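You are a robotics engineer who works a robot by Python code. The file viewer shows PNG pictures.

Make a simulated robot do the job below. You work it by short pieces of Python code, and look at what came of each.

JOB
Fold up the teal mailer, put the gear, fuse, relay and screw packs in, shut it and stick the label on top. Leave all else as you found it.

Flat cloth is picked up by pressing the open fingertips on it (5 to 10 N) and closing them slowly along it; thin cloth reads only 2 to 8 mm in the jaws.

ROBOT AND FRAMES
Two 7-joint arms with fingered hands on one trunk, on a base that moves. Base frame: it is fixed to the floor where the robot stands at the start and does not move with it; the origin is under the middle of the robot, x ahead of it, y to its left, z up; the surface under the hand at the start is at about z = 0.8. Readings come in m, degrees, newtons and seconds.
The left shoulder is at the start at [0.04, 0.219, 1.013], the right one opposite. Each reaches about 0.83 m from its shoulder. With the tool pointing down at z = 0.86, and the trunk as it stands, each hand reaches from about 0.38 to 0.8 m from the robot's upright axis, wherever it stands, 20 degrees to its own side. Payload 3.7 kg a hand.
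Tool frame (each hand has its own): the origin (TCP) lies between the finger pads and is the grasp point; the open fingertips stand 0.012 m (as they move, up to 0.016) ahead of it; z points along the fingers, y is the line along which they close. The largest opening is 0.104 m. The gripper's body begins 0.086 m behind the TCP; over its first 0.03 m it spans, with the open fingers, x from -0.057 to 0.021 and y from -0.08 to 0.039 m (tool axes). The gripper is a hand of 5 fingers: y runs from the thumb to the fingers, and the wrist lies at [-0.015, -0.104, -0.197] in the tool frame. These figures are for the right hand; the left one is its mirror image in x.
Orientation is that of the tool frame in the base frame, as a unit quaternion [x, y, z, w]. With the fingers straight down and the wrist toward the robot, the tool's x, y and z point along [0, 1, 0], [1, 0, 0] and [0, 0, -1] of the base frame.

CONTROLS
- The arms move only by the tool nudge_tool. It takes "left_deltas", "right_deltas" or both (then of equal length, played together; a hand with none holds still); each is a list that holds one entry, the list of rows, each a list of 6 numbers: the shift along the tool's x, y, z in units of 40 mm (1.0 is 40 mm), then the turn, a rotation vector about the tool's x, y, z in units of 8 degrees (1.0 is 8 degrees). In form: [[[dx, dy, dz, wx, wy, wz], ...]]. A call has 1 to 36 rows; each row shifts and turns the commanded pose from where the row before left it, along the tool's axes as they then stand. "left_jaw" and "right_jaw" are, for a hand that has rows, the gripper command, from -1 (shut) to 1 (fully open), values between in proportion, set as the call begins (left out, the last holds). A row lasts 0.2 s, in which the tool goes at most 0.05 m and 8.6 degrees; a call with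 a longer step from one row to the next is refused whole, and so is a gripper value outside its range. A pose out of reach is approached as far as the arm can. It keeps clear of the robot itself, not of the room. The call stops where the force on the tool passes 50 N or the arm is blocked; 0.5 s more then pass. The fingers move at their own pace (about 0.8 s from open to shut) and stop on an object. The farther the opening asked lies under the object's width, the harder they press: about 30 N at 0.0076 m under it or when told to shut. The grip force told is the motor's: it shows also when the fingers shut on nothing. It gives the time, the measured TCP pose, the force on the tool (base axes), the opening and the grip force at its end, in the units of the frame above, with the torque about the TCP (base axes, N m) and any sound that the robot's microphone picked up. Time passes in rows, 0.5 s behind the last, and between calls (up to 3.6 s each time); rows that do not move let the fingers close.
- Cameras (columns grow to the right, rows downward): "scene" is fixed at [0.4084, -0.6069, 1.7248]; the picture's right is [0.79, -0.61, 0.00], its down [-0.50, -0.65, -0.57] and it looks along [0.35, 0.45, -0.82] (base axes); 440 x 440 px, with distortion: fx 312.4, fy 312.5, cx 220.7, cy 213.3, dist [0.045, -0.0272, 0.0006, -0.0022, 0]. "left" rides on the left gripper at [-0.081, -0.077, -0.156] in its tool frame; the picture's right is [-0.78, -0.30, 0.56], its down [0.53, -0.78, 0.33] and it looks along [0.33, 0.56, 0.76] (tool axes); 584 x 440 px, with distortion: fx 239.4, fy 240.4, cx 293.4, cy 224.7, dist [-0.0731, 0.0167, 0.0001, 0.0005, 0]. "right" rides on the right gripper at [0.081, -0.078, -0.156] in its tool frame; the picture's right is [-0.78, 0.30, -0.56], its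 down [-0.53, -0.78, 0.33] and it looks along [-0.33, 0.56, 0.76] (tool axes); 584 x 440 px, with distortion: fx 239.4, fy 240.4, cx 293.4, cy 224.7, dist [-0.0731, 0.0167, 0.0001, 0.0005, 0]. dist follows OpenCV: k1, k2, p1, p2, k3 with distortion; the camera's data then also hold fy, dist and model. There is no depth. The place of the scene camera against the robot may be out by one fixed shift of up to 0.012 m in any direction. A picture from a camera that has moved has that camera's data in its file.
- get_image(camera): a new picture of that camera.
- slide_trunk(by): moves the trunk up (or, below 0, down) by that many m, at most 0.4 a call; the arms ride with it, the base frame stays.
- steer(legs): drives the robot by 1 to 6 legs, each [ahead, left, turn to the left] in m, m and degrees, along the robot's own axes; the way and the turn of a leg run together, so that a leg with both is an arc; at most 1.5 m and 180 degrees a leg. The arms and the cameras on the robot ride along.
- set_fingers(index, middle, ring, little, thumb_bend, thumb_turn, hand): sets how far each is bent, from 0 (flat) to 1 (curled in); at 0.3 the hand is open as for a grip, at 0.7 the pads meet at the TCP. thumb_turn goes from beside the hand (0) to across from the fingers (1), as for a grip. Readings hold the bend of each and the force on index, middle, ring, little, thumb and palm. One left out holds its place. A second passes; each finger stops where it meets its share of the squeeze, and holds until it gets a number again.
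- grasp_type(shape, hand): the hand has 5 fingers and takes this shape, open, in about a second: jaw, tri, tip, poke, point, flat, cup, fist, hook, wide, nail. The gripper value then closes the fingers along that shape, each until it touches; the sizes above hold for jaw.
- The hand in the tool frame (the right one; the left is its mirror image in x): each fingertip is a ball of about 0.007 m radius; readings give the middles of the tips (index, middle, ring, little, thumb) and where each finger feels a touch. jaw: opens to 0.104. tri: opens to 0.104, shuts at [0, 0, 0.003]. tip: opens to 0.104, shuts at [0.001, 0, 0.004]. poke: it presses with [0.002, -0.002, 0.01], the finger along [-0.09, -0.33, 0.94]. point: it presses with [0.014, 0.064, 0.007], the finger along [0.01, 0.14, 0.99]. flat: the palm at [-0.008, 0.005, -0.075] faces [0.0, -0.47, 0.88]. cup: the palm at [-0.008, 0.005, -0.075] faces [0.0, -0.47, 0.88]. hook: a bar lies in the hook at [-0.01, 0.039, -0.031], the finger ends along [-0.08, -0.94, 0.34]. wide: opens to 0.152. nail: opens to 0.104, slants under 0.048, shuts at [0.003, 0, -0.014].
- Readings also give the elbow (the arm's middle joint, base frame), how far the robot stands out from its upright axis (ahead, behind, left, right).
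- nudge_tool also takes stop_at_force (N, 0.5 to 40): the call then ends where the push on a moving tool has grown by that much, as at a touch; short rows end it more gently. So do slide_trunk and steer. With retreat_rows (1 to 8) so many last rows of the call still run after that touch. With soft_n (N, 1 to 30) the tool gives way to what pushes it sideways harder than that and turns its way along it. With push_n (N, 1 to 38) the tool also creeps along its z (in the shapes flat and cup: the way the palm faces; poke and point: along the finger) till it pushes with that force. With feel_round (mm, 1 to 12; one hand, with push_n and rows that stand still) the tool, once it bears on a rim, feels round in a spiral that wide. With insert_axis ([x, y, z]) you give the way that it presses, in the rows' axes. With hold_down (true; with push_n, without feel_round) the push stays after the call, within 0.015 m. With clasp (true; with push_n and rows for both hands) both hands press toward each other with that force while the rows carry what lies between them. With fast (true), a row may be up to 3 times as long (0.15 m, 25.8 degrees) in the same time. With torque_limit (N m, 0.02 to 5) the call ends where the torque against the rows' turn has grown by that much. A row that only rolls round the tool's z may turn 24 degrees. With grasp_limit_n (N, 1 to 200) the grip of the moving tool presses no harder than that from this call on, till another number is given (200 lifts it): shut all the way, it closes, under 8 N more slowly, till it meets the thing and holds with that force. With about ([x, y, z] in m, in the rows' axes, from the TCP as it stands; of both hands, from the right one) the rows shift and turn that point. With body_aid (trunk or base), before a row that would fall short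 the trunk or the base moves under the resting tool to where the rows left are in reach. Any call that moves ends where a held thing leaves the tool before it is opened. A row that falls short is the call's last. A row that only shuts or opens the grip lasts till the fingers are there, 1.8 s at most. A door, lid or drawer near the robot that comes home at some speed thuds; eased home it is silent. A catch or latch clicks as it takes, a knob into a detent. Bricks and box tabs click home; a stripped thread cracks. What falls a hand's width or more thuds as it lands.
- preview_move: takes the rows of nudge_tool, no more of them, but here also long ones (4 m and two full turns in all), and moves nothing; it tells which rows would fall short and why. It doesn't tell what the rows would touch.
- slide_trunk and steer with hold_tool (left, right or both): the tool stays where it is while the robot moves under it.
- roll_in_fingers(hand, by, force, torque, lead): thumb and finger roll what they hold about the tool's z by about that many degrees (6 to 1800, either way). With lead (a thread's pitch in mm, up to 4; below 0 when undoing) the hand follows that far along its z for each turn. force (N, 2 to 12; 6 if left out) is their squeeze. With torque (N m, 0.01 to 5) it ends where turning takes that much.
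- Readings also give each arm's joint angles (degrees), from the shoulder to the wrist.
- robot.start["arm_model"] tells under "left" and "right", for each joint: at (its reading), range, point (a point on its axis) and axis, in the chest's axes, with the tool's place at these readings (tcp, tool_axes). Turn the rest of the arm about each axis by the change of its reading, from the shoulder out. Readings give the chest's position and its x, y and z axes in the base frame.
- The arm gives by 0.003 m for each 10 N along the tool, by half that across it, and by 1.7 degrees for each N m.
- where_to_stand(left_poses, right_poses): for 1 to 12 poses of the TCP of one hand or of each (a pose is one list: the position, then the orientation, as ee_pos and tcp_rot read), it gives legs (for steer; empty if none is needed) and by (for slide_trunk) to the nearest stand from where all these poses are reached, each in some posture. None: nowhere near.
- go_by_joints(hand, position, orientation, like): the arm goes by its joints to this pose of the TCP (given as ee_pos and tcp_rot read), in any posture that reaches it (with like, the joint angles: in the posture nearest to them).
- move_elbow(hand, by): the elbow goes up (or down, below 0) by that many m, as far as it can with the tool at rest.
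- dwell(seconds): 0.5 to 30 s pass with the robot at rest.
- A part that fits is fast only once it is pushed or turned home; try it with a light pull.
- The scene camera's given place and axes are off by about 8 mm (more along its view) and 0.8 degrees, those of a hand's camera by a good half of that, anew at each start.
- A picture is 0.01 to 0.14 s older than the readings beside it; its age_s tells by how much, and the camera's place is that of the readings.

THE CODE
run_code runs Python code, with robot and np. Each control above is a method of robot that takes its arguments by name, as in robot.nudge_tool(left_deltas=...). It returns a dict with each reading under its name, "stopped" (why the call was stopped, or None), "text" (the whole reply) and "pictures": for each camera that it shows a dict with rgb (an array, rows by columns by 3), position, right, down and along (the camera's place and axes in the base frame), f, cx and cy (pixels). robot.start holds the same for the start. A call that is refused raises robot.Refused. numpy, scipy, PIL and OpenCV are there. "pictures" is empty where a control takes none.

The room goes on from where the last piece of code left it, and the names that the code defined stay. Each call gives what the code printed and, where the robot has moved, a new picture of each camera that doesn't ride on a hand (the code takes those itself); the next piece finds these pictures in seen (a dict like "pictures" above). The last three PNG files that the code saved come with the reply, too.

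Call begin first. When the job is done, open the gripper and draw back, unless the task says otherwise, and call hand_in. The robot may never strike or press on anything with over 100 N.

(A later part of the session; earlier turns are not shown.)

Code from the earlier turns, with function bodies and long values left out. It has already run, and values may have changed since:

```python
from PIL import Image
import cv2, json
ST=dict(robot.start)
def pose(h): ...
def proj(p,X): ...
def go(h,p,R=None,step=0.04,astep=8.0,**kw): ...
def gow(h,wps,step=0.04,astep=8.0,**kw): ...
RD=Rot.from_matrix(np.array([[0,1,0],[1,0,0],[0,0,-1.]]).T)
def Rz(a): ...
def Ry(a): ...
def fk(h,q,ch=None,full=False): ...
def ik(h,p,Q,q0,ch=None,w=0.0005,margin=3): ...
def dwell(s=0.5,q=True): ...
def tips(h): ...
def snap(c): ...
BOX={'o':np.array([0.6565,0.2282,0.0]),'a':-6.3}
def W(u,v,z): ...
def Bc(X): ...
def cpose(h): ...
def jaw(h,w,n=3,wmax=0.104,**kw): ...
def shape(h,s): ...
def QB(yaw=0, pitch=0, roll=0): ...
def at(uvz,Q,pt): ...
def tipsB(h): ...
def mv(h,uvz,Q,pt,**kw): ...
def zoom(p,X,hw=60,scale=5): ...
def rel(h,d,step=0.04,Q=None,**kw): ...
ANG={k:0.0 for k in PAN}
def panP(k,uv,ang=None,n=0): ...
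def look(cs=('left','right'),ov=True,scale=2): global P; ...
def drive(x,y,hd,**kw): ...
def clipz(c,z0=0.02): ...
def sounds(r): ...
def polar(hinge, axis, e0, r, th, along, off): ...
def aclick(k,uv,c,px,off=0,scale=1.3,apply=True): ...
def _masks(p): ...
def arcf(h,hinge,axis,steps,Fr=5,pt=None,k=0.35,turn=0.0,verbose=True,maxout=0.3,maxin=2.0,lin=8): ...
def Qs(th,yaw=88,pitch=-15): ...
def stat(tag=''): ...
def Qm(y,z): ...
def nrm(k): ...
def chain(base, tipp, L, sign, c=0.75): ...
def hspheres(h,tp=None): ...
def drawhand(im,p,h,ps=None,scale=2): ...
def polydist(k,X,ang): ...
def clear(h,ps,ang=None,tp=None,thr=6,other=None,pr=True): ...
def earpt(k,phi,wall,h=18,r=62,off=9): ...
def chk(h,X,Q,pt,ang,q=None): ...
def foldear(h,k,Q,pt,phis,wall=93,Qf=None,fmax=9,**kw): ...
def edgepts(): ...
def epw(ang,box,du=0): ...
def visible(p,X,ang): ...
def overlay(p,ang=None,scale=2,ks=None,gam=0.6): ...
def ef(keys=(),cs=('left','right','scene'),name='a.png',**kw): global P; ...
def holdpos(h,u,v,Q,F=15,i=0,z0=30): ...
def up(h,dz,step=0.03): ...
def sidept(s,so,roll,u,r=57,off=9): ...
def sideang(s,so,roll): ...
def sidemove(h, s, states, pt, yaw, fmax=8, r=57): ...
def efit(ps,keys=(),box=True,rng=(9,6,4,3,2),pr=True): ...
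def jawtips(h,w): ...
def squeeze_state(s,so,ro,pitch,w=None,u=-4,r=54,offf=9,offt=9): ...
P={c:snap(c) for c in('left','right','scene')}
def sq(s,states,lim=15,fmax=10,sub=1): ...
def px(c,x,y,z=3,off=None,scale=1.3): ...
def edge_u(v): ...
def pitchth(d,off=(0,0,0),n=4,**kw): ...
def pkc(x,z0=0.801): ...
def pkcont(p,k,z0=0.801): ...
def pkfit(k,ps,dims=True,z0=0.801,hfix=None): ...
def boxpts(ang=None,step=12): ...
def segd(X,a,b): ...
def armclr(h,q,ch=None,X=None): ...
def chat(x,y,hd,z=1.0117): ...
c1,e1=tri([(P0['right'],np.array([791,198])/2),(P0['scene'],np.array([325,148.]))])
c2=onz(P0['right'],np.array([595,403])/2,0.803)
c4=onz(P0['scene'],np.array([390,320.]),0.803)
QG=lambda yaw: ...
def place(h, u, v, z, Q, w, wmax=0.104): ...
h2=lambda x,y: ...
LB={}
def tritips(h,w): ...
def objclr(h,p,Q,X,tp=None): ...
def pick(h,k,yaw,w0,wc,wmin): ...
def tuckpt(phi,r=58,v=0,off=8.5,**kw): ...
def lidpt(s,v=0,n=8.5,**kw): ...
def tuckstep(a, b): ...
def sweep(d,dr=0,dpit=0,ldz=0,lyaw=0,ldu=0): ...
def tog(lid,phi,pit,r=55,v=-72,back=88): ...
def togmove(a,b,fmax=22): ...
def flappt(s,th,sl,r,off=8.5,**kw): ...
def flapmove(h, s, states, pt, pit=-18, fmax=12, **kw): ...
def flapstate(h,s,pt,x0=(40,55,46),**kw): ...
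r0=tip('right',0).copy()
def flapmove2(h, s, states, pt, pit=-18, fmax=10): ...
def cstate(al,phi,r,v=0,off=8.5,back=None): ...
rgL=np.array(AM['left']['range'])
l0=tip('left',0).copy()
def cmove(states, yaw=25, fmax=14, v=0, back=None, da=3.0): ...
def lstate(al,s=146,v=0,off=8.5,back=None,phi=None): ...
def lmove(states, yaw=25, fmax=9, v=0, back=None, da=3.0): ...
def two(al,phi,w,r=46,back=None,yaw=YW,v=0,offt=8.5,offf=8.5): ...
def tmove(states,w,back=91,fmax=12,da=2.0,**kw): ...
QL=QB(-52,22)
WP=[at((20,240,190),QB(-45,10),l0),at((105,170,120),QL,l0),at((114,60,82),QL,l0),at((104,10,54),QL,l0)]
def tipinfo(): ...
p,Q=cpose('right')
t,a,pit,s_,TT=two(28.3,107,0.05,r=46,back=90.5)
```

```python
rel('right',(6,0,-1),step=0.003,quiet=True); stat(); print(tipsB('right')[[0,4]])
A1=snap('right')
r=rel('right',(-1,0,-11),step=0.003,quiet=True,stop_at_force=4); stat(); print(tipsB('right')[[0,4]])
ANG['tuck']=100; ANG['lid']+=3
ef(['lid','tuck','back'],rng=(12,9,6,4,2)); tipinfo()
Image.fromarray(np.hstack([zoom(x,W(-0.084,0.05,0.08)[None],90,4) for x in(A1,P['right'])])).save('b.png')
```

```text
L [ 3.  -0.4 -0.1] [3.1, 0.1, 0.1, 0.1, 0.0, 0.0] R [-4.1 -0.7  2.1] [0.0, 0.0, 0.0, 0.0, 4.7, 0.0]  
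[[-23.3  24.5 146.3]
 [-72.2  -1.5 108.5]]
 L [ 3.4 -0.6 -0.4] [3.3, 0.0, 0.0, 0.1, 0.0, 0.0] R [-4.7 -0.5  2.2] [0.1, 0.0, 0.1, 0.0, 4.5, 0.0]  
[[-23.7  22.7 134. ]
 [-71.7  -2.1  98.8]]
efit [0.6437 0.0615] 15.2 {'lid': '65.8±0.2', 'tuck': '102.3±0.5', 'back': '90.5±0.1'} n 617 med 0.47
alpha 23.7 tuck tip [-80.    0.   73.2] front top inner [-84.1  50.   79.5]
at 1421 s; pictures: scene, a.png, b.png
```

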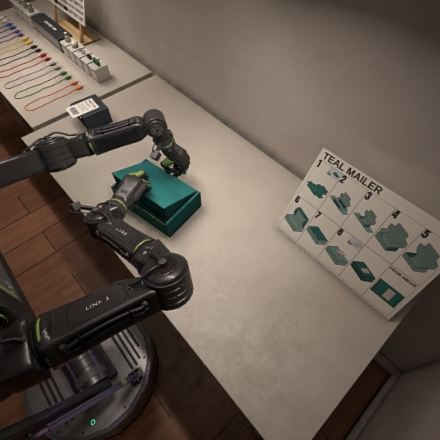

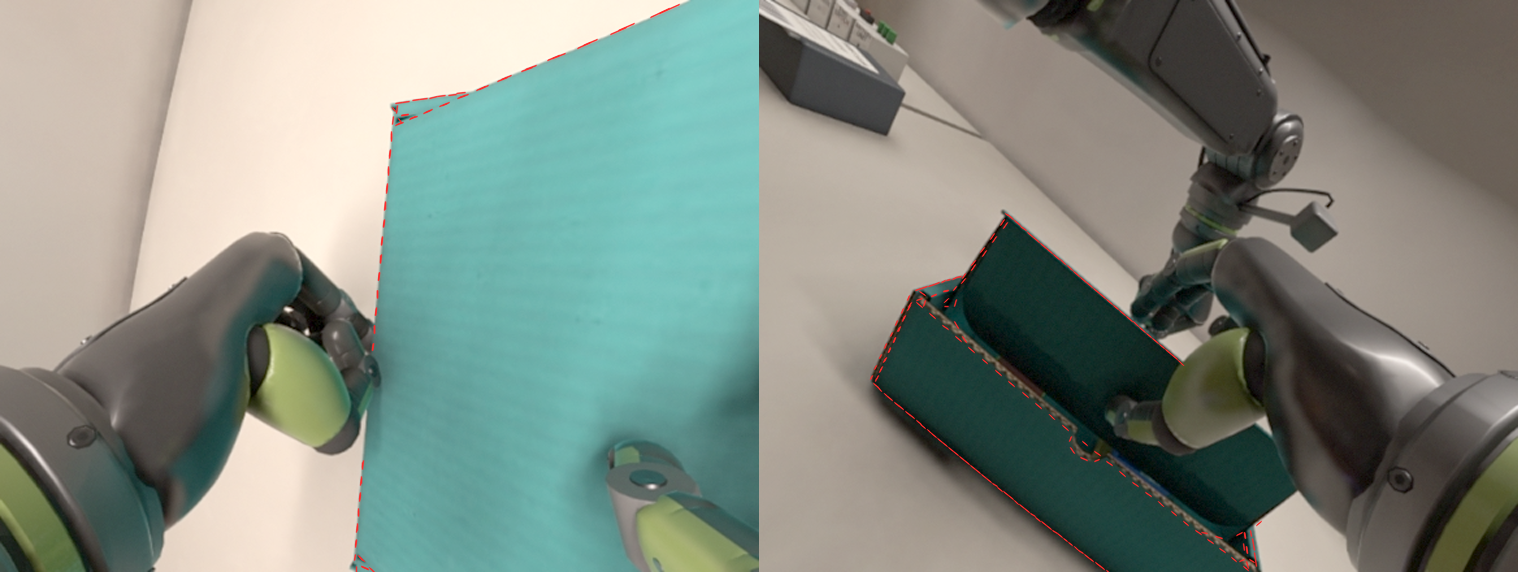

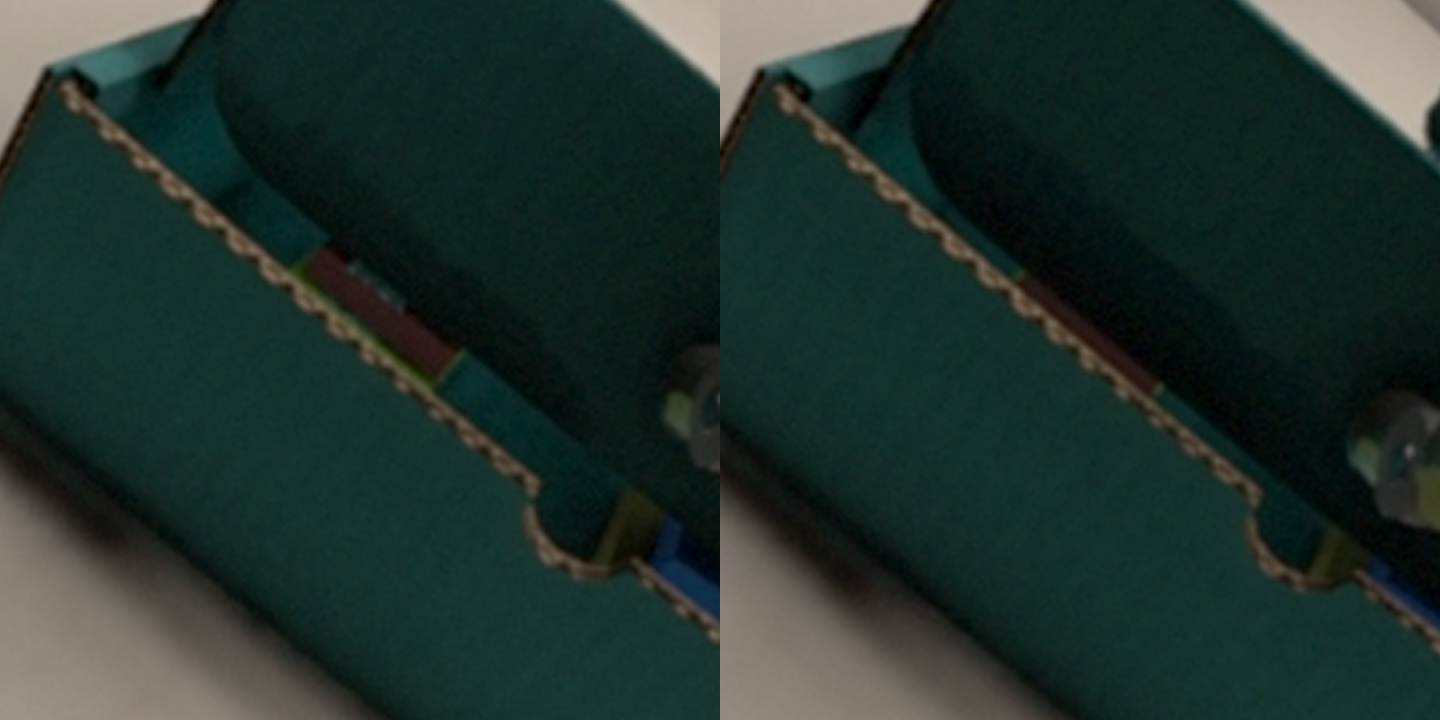

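```python
rel('right',(-7,0,-8),step=0.004,quiet=True); stat(); print(tipsB('right')[[0,4]])
TT=tritips('right',0.07); TT[[0,1],0]=[0.008,-0.0085]; FM=(TT[0]+TT[1])/2
X,a=lstate(19.5,128,v=10,back=90); print(X)
go('right',*at(X,QB(10,-8),FM),step=0.005,astep=4,quiet=True,right_jaw=2*0.07/0.104-1); stat(); print(tipsB('right')[[0,1,4]])
ANG.update(a); ANG['tuck']=96
ef(['lid','tuck','back'],rng=(12,9,6,4,2)); tipinfo()
```

```text
L [2.5 0.4 0.5] [2.9, 0.0, 0.0, 0.1, 0.0, 0.0] R [-1.6  0.   0.3] [0.8, 0.0, 0.3, 0.0, 2.5, 0.1]  
[[-31.8  23.9 127.2]
 [-82.7  -1.5  91.1]]
[-35.8208  10.     130.2397]
 L [-0.4 -0.5 -0.2] [0.1, 0.0, 0.0, 0.1, 0.0, 0.0] R [0.4 0.2 0. ] [0.0, 0.0, 0.0, 0.0, 0.0, 0.1]  
[[ -39.7   16.4  130.3]
 [ -37.1    0.5  129.7]
 [-121.6   -5.6  119.6]]
efit [0.6398 0.0605] 16.37 {'lid': '69.9±0.2', 'tuck': '106.8±0.3', 'back': '90.3±0.1'} n 620 med 0.42
alpha 19.8 tuck tip [-73.4   0.   61.5] front top inner [-84.1  50.   79.5]
at 1424 s; pictures: scene, a.png
```

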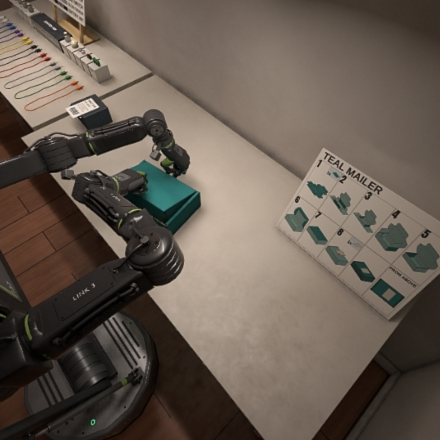

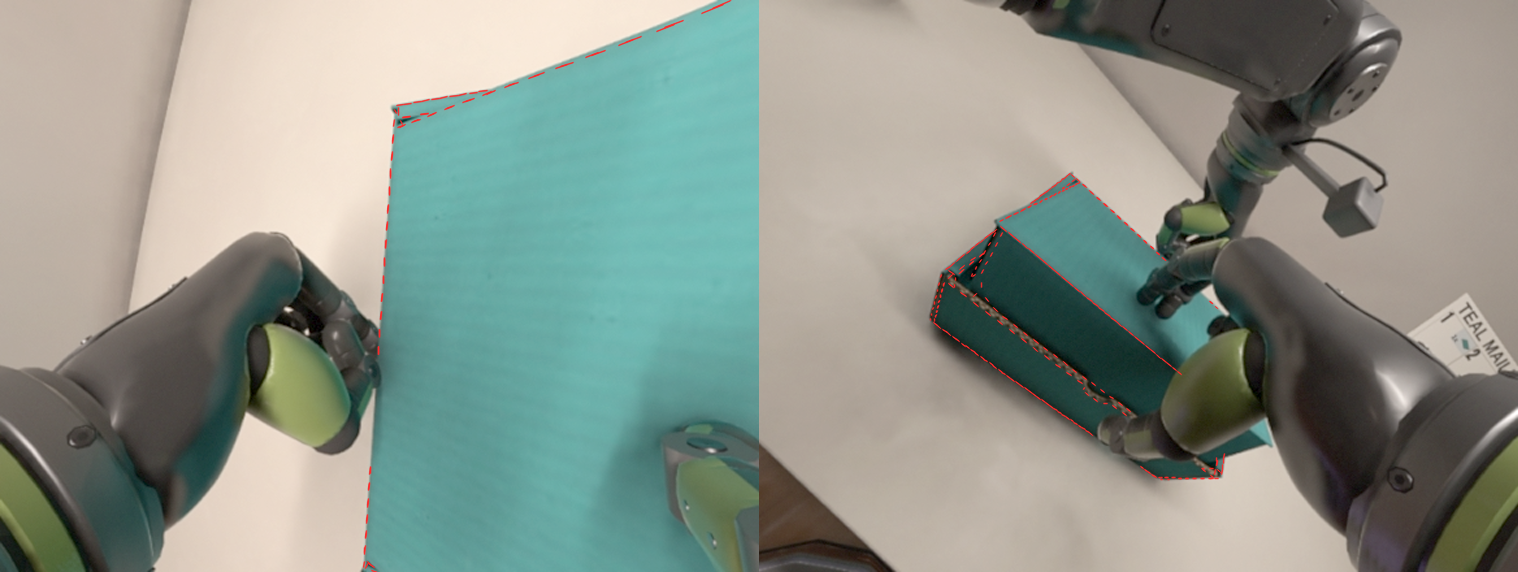

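```python
gow('left',[at((106,20,60),QL,l0),at((112,70,95),QL,l0),at((100,170,130),QL,l0),at((-30,230,130),QB(-55,0),l0)],step=0.025,quiet=True); stat()
ef(['lid'],rng=(9,6,4,2)); tipinfo()
for al in(14,8,3,0):
    X,a=lstate(al,130,v=5,back=90)
    go('right',*at(X,QB(10,-6),FM),step=0.004,quiet=True,stop_at_force=12); stat(str(al)); print('  ',tipsB('right')[[0,1]].round(1).tolist())
    if ST['stopped']: break
ANG.update(a); ANG['tuck']=88
ef(['lid','back','front'],rng=(12,9,6,4,2)); tipinfo()
```

```text
L [ 0.3  0.  -0.7] [0.0, 0.1, 0.0, 0.0, 0.1, 0.0] R [-0.2  0.4  0.6] [0.0, 0.1, 0.0, 0.1, 0.1, 0.0]  
efit [0.6407 0.0599] 16.42 {'lid': '70.1±0.1'} n 965 med 0.48
alpha 19.6 tuck tip [-73.3   0.   61. ] front top inner [-84.1  50.   79.5]
14 L [ 0.4  0.7 -0.4] [0.0, 0.0, 0.0, 0.0, 0.0, 0.0] R [0.3 1.6 1.9] [0.3, 1.8, 0.0, 0.0, 0.0, 0.0]  
   [[-43.0, 13.3, 120.1], [-38.3, -3.4, 120.0]]
8 L [-0.  -0.4  0.3] [0.0, 0.0, 0.1, 0.0, 0.0, 0.0] R [ 0.7 -0.8  1.7] [0.1, 1.8, 0.0, 0.1, 0.0, 0.0]  
   [[-48.3, 13.7, 106.8], [-47.2, -4.4, 108.0]]
3 L [-0.1  0.2  0.8] [0.1, 0.0, 0.0, 0.0, 0.0, 0.1] R [ 1.1 -0.1  0.9] [0.0, 1.7, 0.0, 0.0, 0.0, 0.0]  
   [[-49.7, 13.2, 94.3], [-46.5, -4.5, 93.7]]
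0 L [-0.1 -0.2 -0.3] [0.0, 0.1, 0.1, 0.1, 0.0, 0.1] R [1.3 0.4 2.4] [0.1, 1.5, 0.1, 0.1, 0.0, 0.0]  
   [[-50.6, 12.9, 87.8], [-47.0, -3.1, 87.2]]
efit [0.641  0.0603] 16.4 {'lid': '87.1±0.2', 'back': '92.5±0.2', 'front': '91.1±0.2'} n 990 med 0.49
alpha 0.4 tuck tip [-84.9   0.    8.7] front top inner [-79.   50.   79.5]
at 1433 s; pictures: scene, a.png
```

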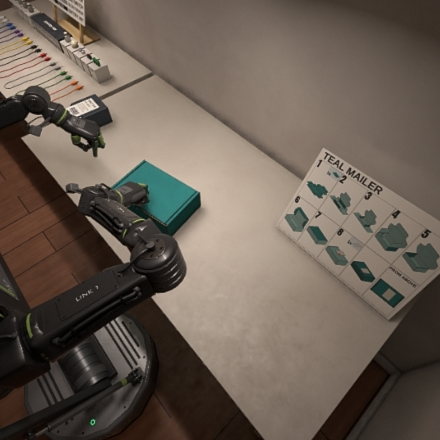

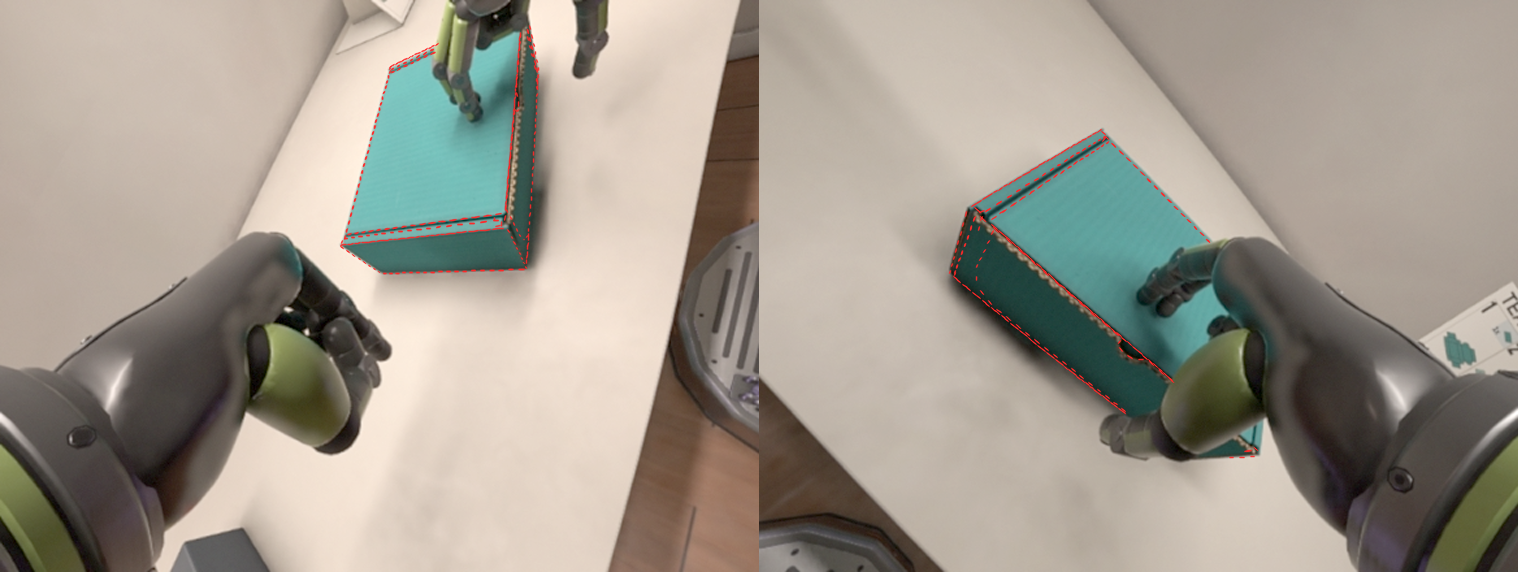

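```python
r=rel('right',(0,0,-8),step=0.002,quiet=True,stop_at_force=4); stat(); print(tipsB('right')[[0,1]].round(1).tolist())
dwell(12); stat(); print(ST['right_mean force'])
rel('right',(0,0,20),step=0.002,quiet=True); stat(); rel('right',(-30,-60,60),quiet=True)
dwell(2); ANG['front']=87.5; ANG['tuck']=90
ef(['lid','back'],rng=(12,9,6,4,2)); tipinfo(); look(ov=False)
```

```text
L [0.  0.1 0.2] [0.0, 0.0, 0.1, 0.0, 0.1, 0.0] R [-0.1  0.1  5.3] [0.1, 5.1, 0.0, 0.1, 0.1, 0.0]  
[[-50.7, 14.2, 82.9], [-47.5, -2.7, 84.1]]
 L [ 0.6 -0.1 -0.8] [0.0, 0.0, 0.1, 0.1, 0.0, 0.0] R [-2.1 -0.6  7.7] [0.0, 7.2, 0.1, 0.0, 0.0, 0.1]  
[-0.95, -1.13, 6.03]
 L [-0.  -0.5 -0.3] [0.0, 0.1, 0.0, 0.0, 0.1, 0.0] R [0.7 0.3 0.2] [0.0, 0.0, 0.0, 0.0, 0.0, 0.0]  
efit [0.6405 0.0593] 16.41 {'lid': '89.7±0.3', 'back': '91.6±0.2'} n 1206 med 0.49
alpha -1.2 tuck tip [-79.   0.   4.] front top inner [-83.9  50.   79.5]
at 1451 s; pictures: scene, a.png, left.png, right.png
```

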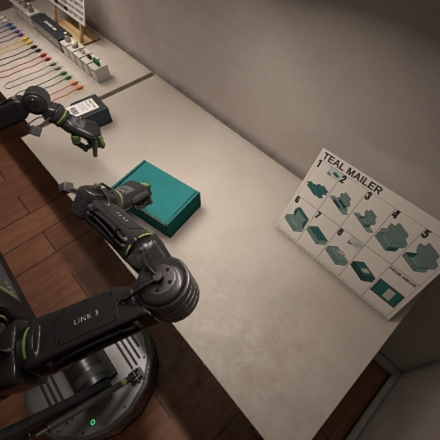

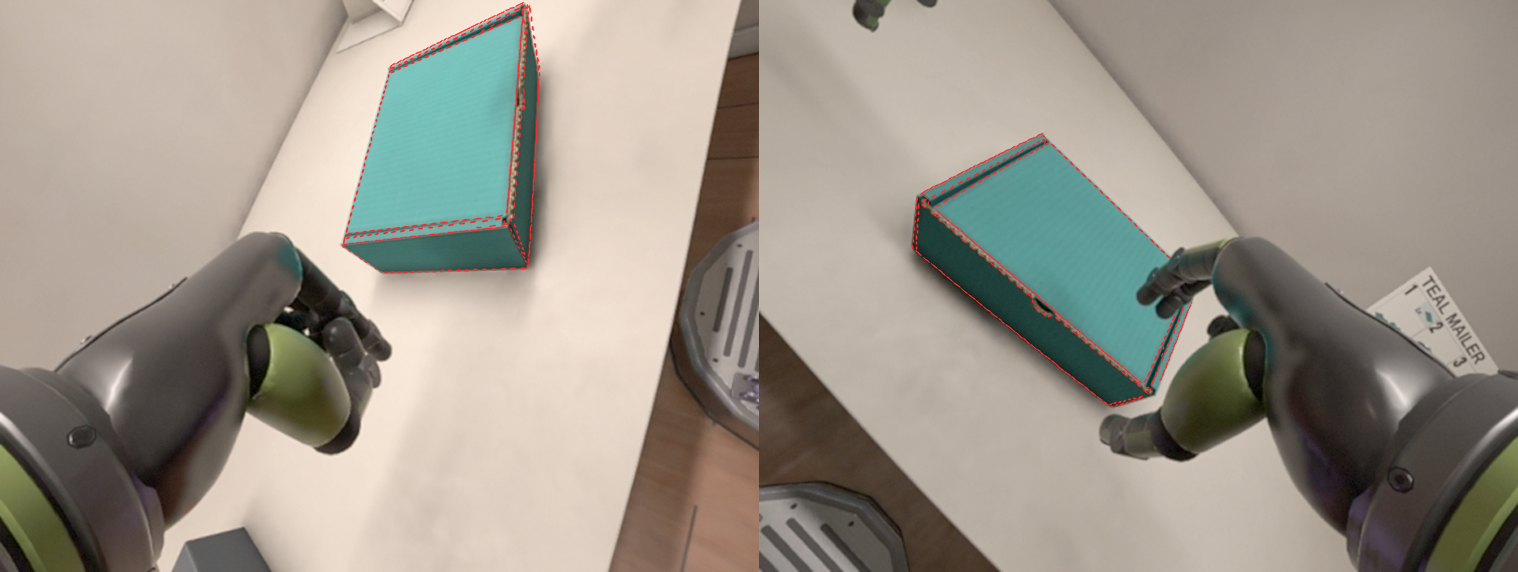

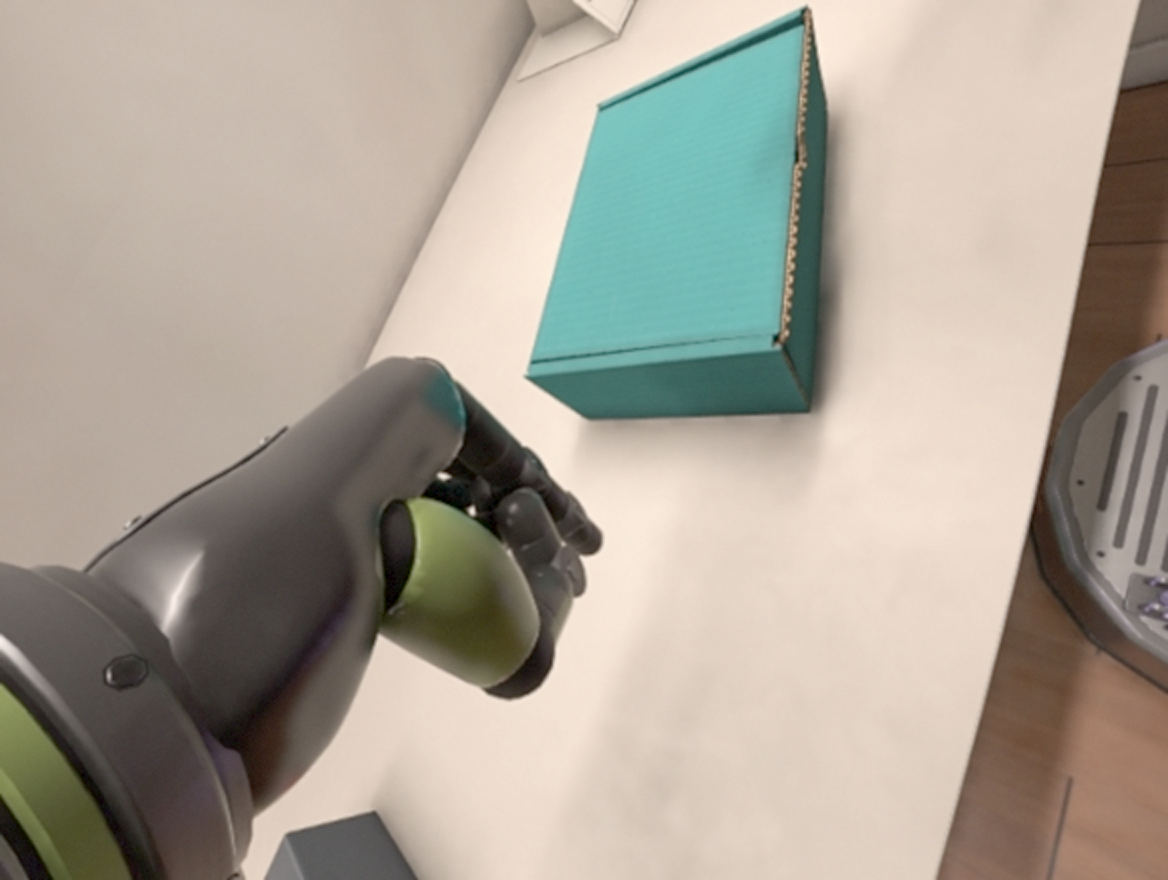

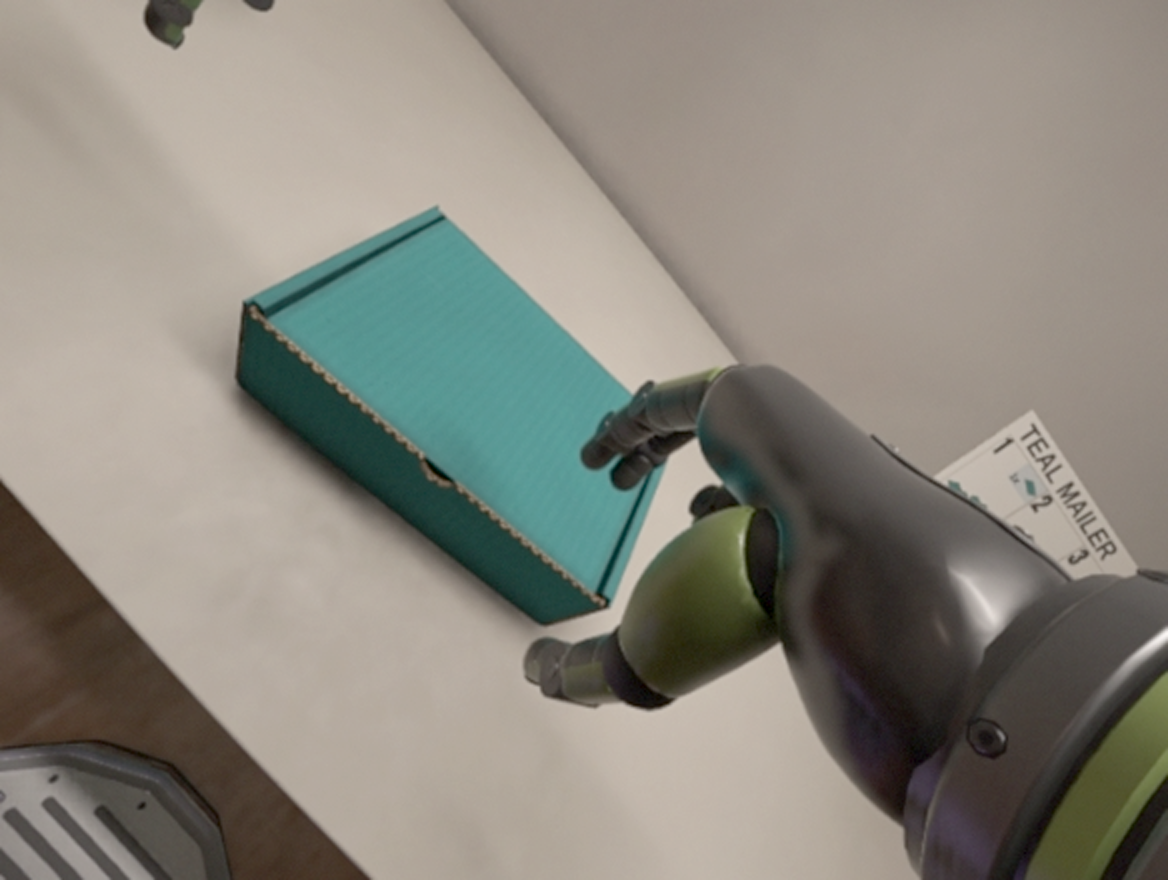

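```python
gow('right',[([0.55,-0.25,1.0],Rz(0)*RD),([0.74,-0.60,0.97],Rz(-35)*Ry(-15)*RD)],quiet=True); stat(); print(ST['right_joint angles'])
V=snap('right'); Image.fromarray(overlay(V,ks=[1])).save('right.png')
e1=(c4-c2); e2=(c1-c2)
a_,b_=np.meshgrid(np.linspace(0.35,1.05,1000),np.linspace(0.6,-0.05,650))
X=c2+a_.ravel()[:,None]*e1+b_.ravel()[:,None]*e2
uv=proj(V,X).astype(np.float32); im=cv2.remap(np.ascontiguousarray(V['rgb']),uv[:,0].reshape(a_.shape),uv[:,1].reshape(a_.shape),cv2.INTER_CUBIC)
Image.fromarray(np.clip((im/255.)**0.8*300,0,255).astype(np.uint8)).save('a.png')
```

```text
L [0.3 0.4 0. ] [0.0, 0.0, 0.0, 0.0, 0.0, 0.0] R [-0.3 -0.   0.1] [0.0, 0.0, 0.0, 0.0, 0.0, 0.1]  
[98.9, 67.9, -103.6, 79.8, 47.5, -56.3, 66.6]
at 1455 s; pictures: scene, right.png, a.png
```

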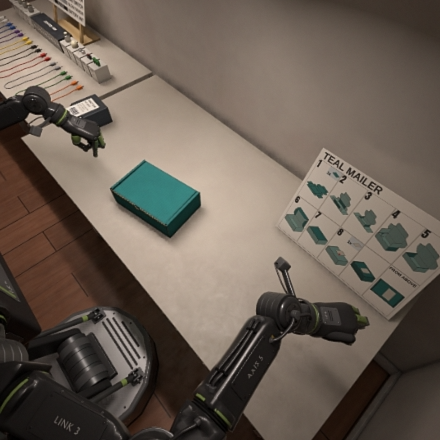

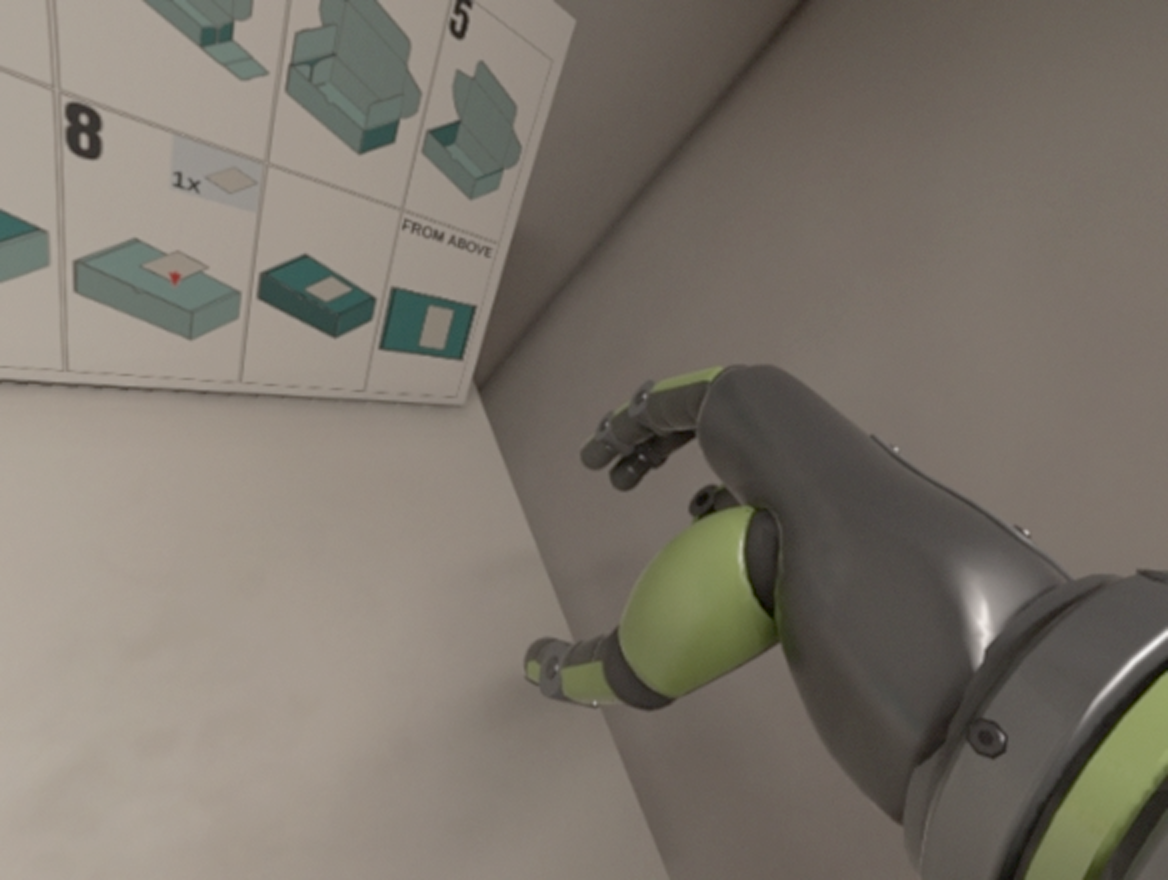

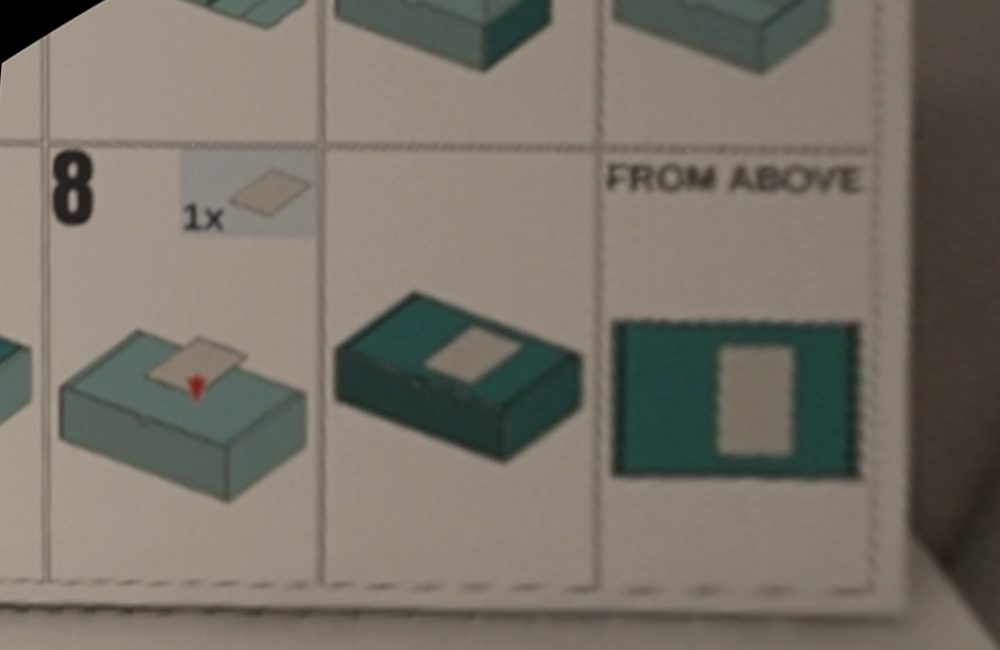

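```python
gow('right',[([0.58,-0.40,1.02],Rz(-5)*RD),([0.48,-0.27,1.02],Rz(20)*RD)],quiet=True); stat()
PIT=-63; Qlab=Rz(0.5)*Ry(PIT)*RD; plab=np.array([0.585,0.6185,0.878])
def marg(q): return round(float(np.minimum(q-rgL[:,0],rgL[:,1]-q).min()))
TL=tritips('left',0.025)
print(clear('left',(plab,Qlab),tp=TL,pr=False,thr=40))
for bx in(-0.05,-0.12):
  for by in(0.40,0.50):
    for dz in(0.0,0.12):
        ch=chat(bx,by,0,1.0117+dz); q,e=ik('left',plab,Qlab,[50,25,-70,110,-20,-50,70],ch); pts=fk('left',q,ch,True)[2]; print('grasp',bx,by,dz,q.round(),round(e,4),marg(q),pts[3].round(2))
tP=at((-42,-19,124),QB(0,PIT),(0,0,0)); tR=at((51,-19,90),QB(65,0),r0)
for du in(-570,-610):
  for dv in(-100,-30):
    for dh in(0,15):
        b=W(du/1000,dv/1000,0); ch=chat(b[0],b[1],BOX['a']+dh,1.13); q,e=ik('left',*tP,[50,25,-70,110,-20,-50,70],ch); q2,e2=ik('right',*tR,ST['right_joint angles'],ch)
        if e<0.002 and e2<0.002: print('place',du,dv,dh,q.round(),marg(q),q2.round(),(ch[1].T@(fk('left',q,ch,True)[2][5]-ch[0])).round(2))
```

```text
L [ 0.2  0.2 -0.3] [0.1, 0.0, 0.1, 0.1, 0.0, 0.0] R [-1.1  0.  -0.7] [0.0, 0.1, 0.1, 0.0, 0.1, 0.0]  
{('flange', 'table'): 38, ('wrist', 'table'): 25}
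grasp -0.05 0.4 0.0 [ 43.  47. -54. 106. -38. -48.  90.] 0.0 38 [0.15 0.84 0.85]
grasp -0.05 0.4 0.12 [ 35.  42. -61.  92. -62. -47. 113.] 0.0 52 [0.14 0.82 0.94]
grasp -0.05 0.5 0.0 [ 47.  32. -60. 104. -39. -58.  83.] 0.0 40 [0.2  0.87 0.83]
grasp -0.05 0.5 0.12 [ 40.  29. -68.  89. -58. -57. 105.] 0.0 52 [0.18 0.86 0.92]
grasp -0.12 0.4 0.0 [ 49.  38. -53.  89. -39. -39.  92.] 0.0 55 [0.12 0.8  0.85]
grasp -0.12 0.4 0.12 [ 43.  33. -60.  73. -66. -40. 120.] 0.0 52 [0.11 0.78 0.94]
grasp -0.12 0.5 0.0 [ 53.  26. -60.  86. -40. -49.  88.] 0.0 49 [0.16 0.84 0.85]
grasp -0.12 0.5 0.12 [ 48.  23. -70.  71. -59. -50. 113.] 0.0 46 [0.15 0.82 0.94]
place -570 -100 0 [ 31.  31. -66. 116. -56. -69.  85.] 28 [ 83.  -2. -80.  38.  96. -58. -31.] [ 0.3   0.1  -0.21]
place -570 -100 15 [ 39.  18. -74. 105. -54. -61.  87.] 39 [ 84.  27. -86.  67.  92. -52. -13.] [ 0.32  0.01 -0.21]
place -570 -30 0 [ 36.  19. -72. 109. -57. -75.  82.] 35 [ 82.  11. -80.  50.  97. -59. -31.] [ 0.3   0.03 -0.21]
place -570 -30 15 [ 41.   6. -79.  98. -56. -66.  85.] 29 [ 83.  38. -86.  74.  95. -53. -17.] [ 0.3  -0.05 -0.21]
place -610 -100 15 [ 43.  14. -73.  96. -53. -57.  90.] 37 [ 83.  20. -82.  50.  96. -56. -25.] [ 0.36  0.   -0.21]
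place -610 -30 0 [ 40.  18. -72. 101. -54. -71.  86.] 41 [ 84.  -4. -74.  18. 100. -64. -51.] [ 0.34  0.03 -0.21]
place -610 -30 15 [ 45.   4. -78.  89. -54. -62.  89.] 27 [ 82.  31. -81.  59.  98. -57. -28.] [ 0.34 -0.06 -0.21]
at 1459 s; pictures: scene
```

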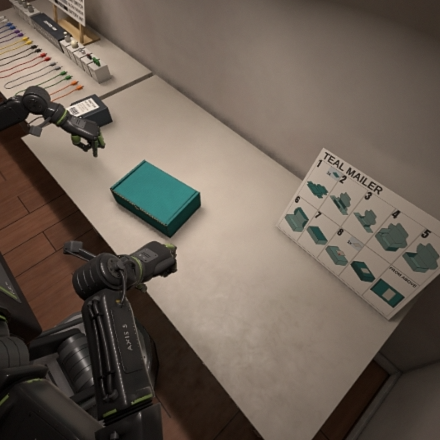

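```python
go('left',[0.52,0.22,1.02],Rz(0)*RD,quiet=True); shape('left','tri'); shape('right','poke')
drive(-0.10,0.42,0.0); print(pose('left')[0],pose('right')[0])
gow('left',[([0.44,0.63,1.0],Rz(0)*Ry(-30)*RD),([0.50,0.62,0.92],Qlab)],quiet=True,left_jaw=2*0.025/0.104-1,grasp_limit_n=8); stat(); print(ST['left_joint angles'],ST['left_elbow'])
V4=snap('left')
go('left',[0.535,0.6185,0.882],Qlab,quiet=True,step=0.015); stat(); print(tips('left')[[0,1,4]],pose('left')[0])
V5=snap('left')
def drawlab(p,C,scale=2):
    im=overlay(p,ks=[1],scale=scale); U=((proj(p,np.array(C))+0.5)*scale-0.5)
    for u in U: cv2.circle(im,tuple(u.round().astype(int)),5,(255,0,0),1)
    return im
LC=[LB[k] for k in('FR','FL','NL','NR')]
Image.fromarray(drawlab(V4,LC)).save('a.png'); Image.fromarray(drawlab(V5,LC)).save('b.png')
```

```text
base [-0.0991, 0.412, 0.8] None
[0.3263 0.6921 1.0219] [0.2598 0.2049 1.0195]
 L [-0.2 -0.3 -0.3] [0.0, 0.0, 0.0, 0.0, 0.1, 0.1] R [ 0.1  0.3 -0.8] [0.0, 0.0, 0.0, 0.0, 0.1, 0.0]  
[18.3, 34.9, -35.2, 106.0, -55.2, -37.5, 88.1] [0.0386, 0.8033, 0.8882]
 L [-0.3  0.1  0.5] [0.0, 0.1, 0.0, 0.0, 0.1, 0.0] R [0.2 0.5 0.3] [0.1, 0.1, 0.0, 0.0, 0.0, 0.1]  
[[0.5494 0.6087 0.898 ]
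 [0.5497 0.6266 0.8965]
 [0.531  0.6172 0.8625]] [0.5372 0.6174 0.8817]
at 1472 s; pictures: scene, a.png, b.png
```

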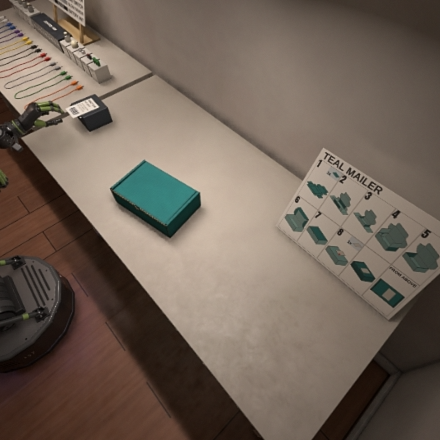

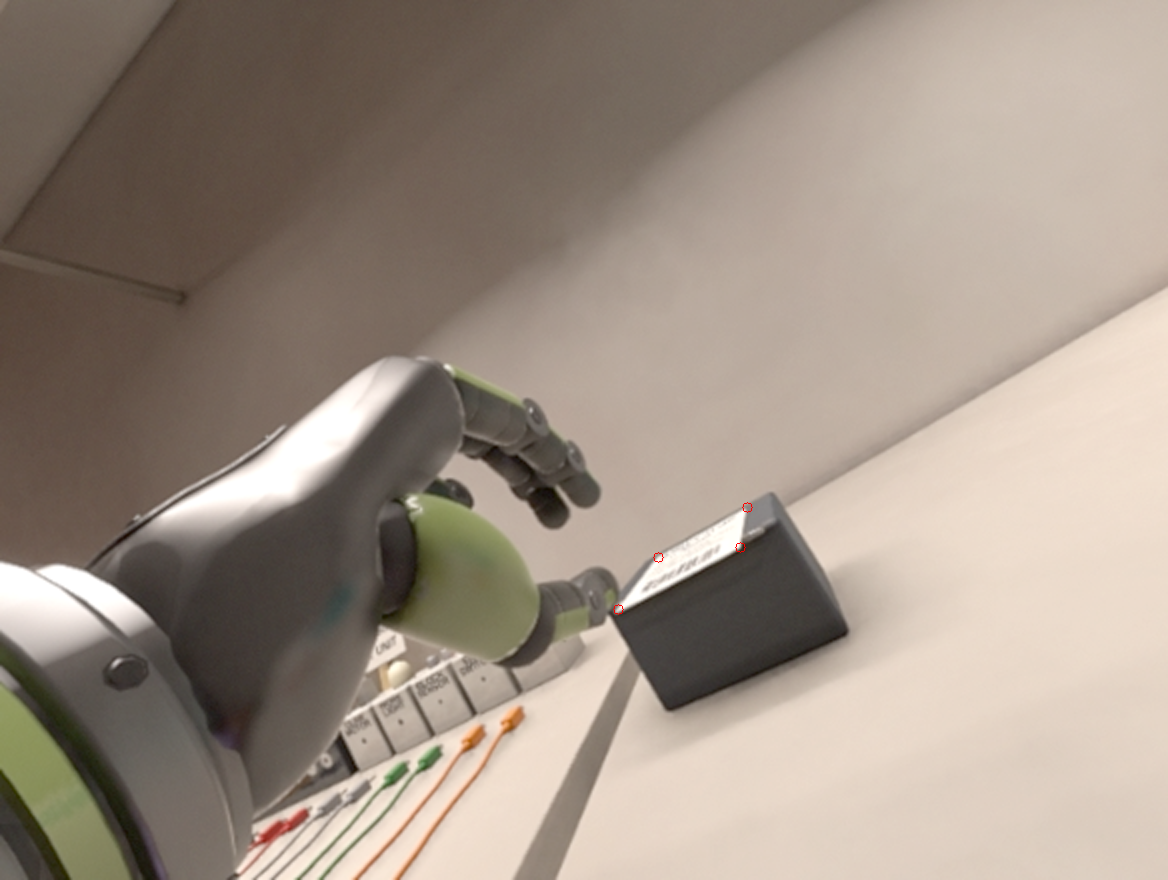

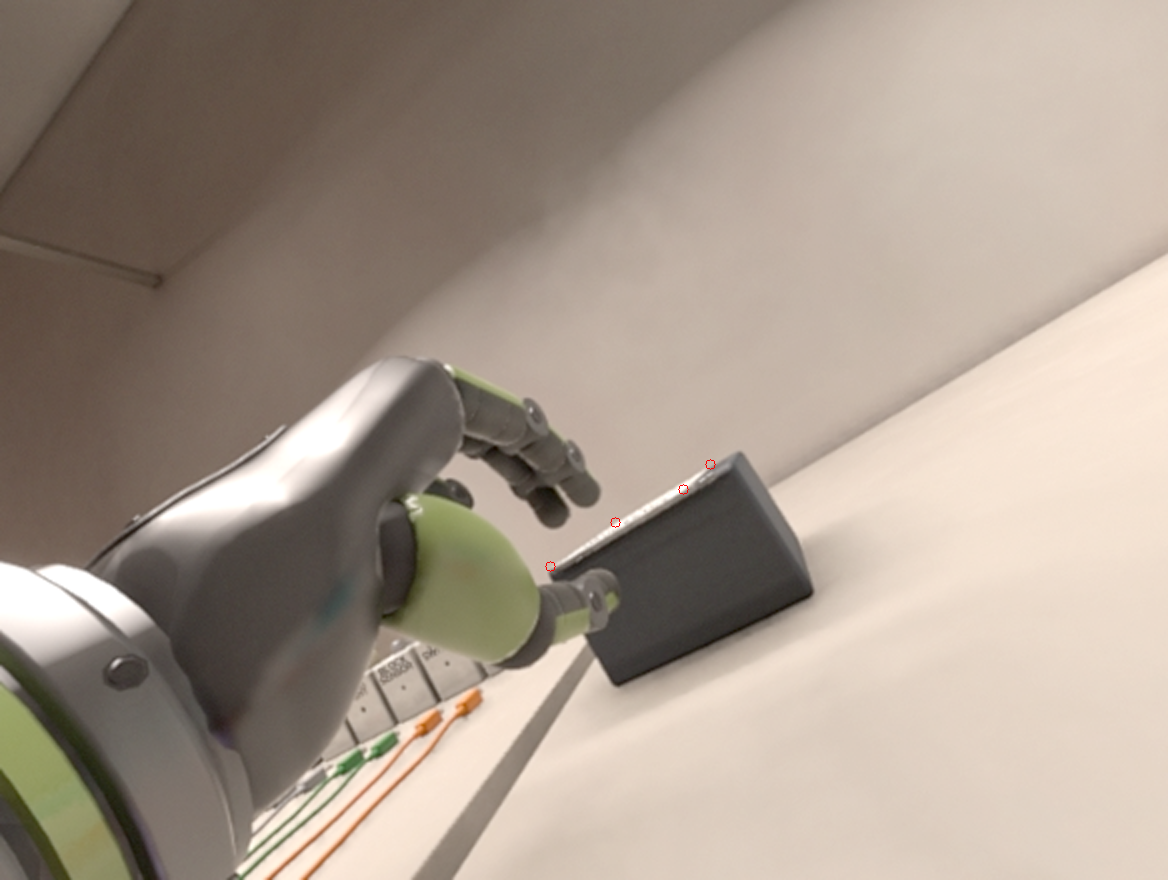

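```python
go('left',[0.582,0.6195,0.8775],Qlab,quiet=True,step=0.008,stop_at_force=3); stat(); print(tips('left')[[0,1,4]],pose('left')[0])
V6=snap('left'); Image.fromarray(zoom(V6,np.array([[0.59,0.61,0.876]]),80,6)).save('a.png')
```

```text
L [ 0.9 -0.1  0. ] [0.0, 0.0, 0.1, 0.1, 0.1, 0.1] R [ 0.3 -0.1 -0.1] [0.0, 0.0, 0.1, 0.0, 0.0, 0.0]  
[[0.5966 0.6114 0.8941]
 [0.597  0.6293 0.8927]
 [0.5783 0.6199 0.8586]] [0.5845 0.6201 0.8778]
at 1474 s; pictures: scene, a.png
```

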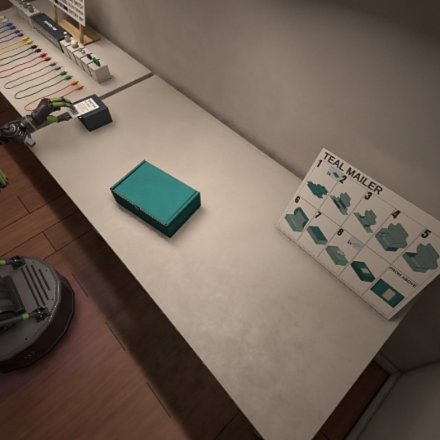

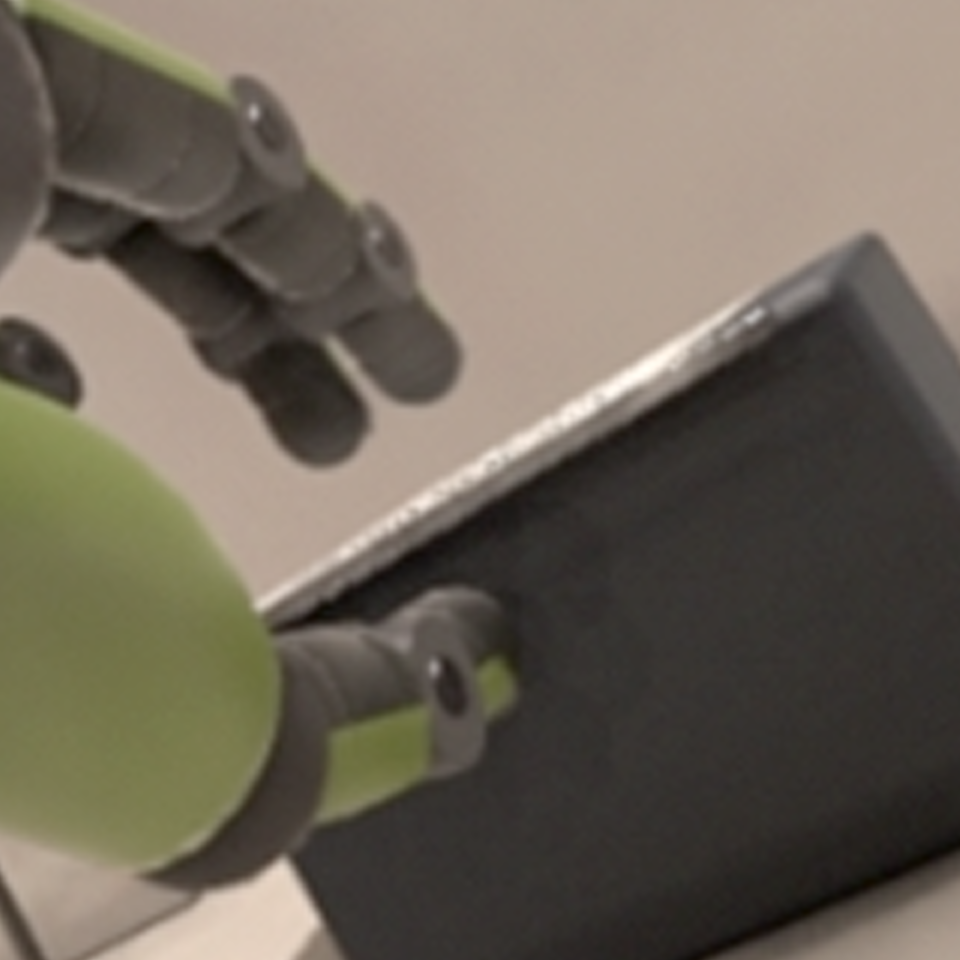

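```python
rel('left',(1,0,-0.5),quiet=True)
jaw('left',0.008,n=4,quiet=True,grasp_limit_n=7); stat(); print(tips('left')[[0,1,4]])
jaw('left',0.0,n=6,quiet=True,grasp_limit_n=7); stat(); print(ST['left_width'],tips('left')[[0,1,4]])
V7=snap('left')
p,Q=cpose('left'); go('left',p+[0.0005,0,0.012],Q,step=0.003,quiet=True,stop_at_force=5); stat(); dwell(0.6); print(ST['left_mean force'],tips('left')[[0,1,4]])
V8=snap('left'); Image.fromarray(np.hstack([zoom(x,np.array([[0.61,0.61,0.876]]),80,4) for x in(V7,V8)])).save('a.png')
```

```text
L [-0.6 -0.4  0.4] [1.4, 0.4, 0.0, 0.0, 1.8, 0.0] R [-0.6  0.6  0.1] [0.0, 0.0, 0.0, 0.0, 0.1, 0.0]  
[[0.5893 0.6111 0.884 ]
 [0.5893 0.6286 0.8856]
 [0.5818 0.6189 0.8713]]
 L [ 0.  -0.2  0.3] [3.1, 1.3, 0.1, 0.0, 4.0, 0.0] R [-0.9 -0.3 -0.3] [0.1, 0.0, 0.0, 0.0, 0.0, 0.0]  
0.0058 [[0.5913 0.612  0.8812]
 [0.5907 0.6292 0.8823]
 [0.5827 0.619  0.8696]]
 L [-0.7  0.   0. ] [2.4, 1.1, 0.0, 0.0, 3.4, 0.0] R [ 0.  -0.3  0. ] [0.0, 0.0, 0.0, 0.0, 0.0, 0.0]  
[-0.17, -0.18, 0.19] [[0.5909 0.6118 0.8938]
 [0.5908 0.6274 0.8942]
 [0.5837 0.6196 0.8825]]
at 1479 s; pictures: scene, a.png
```

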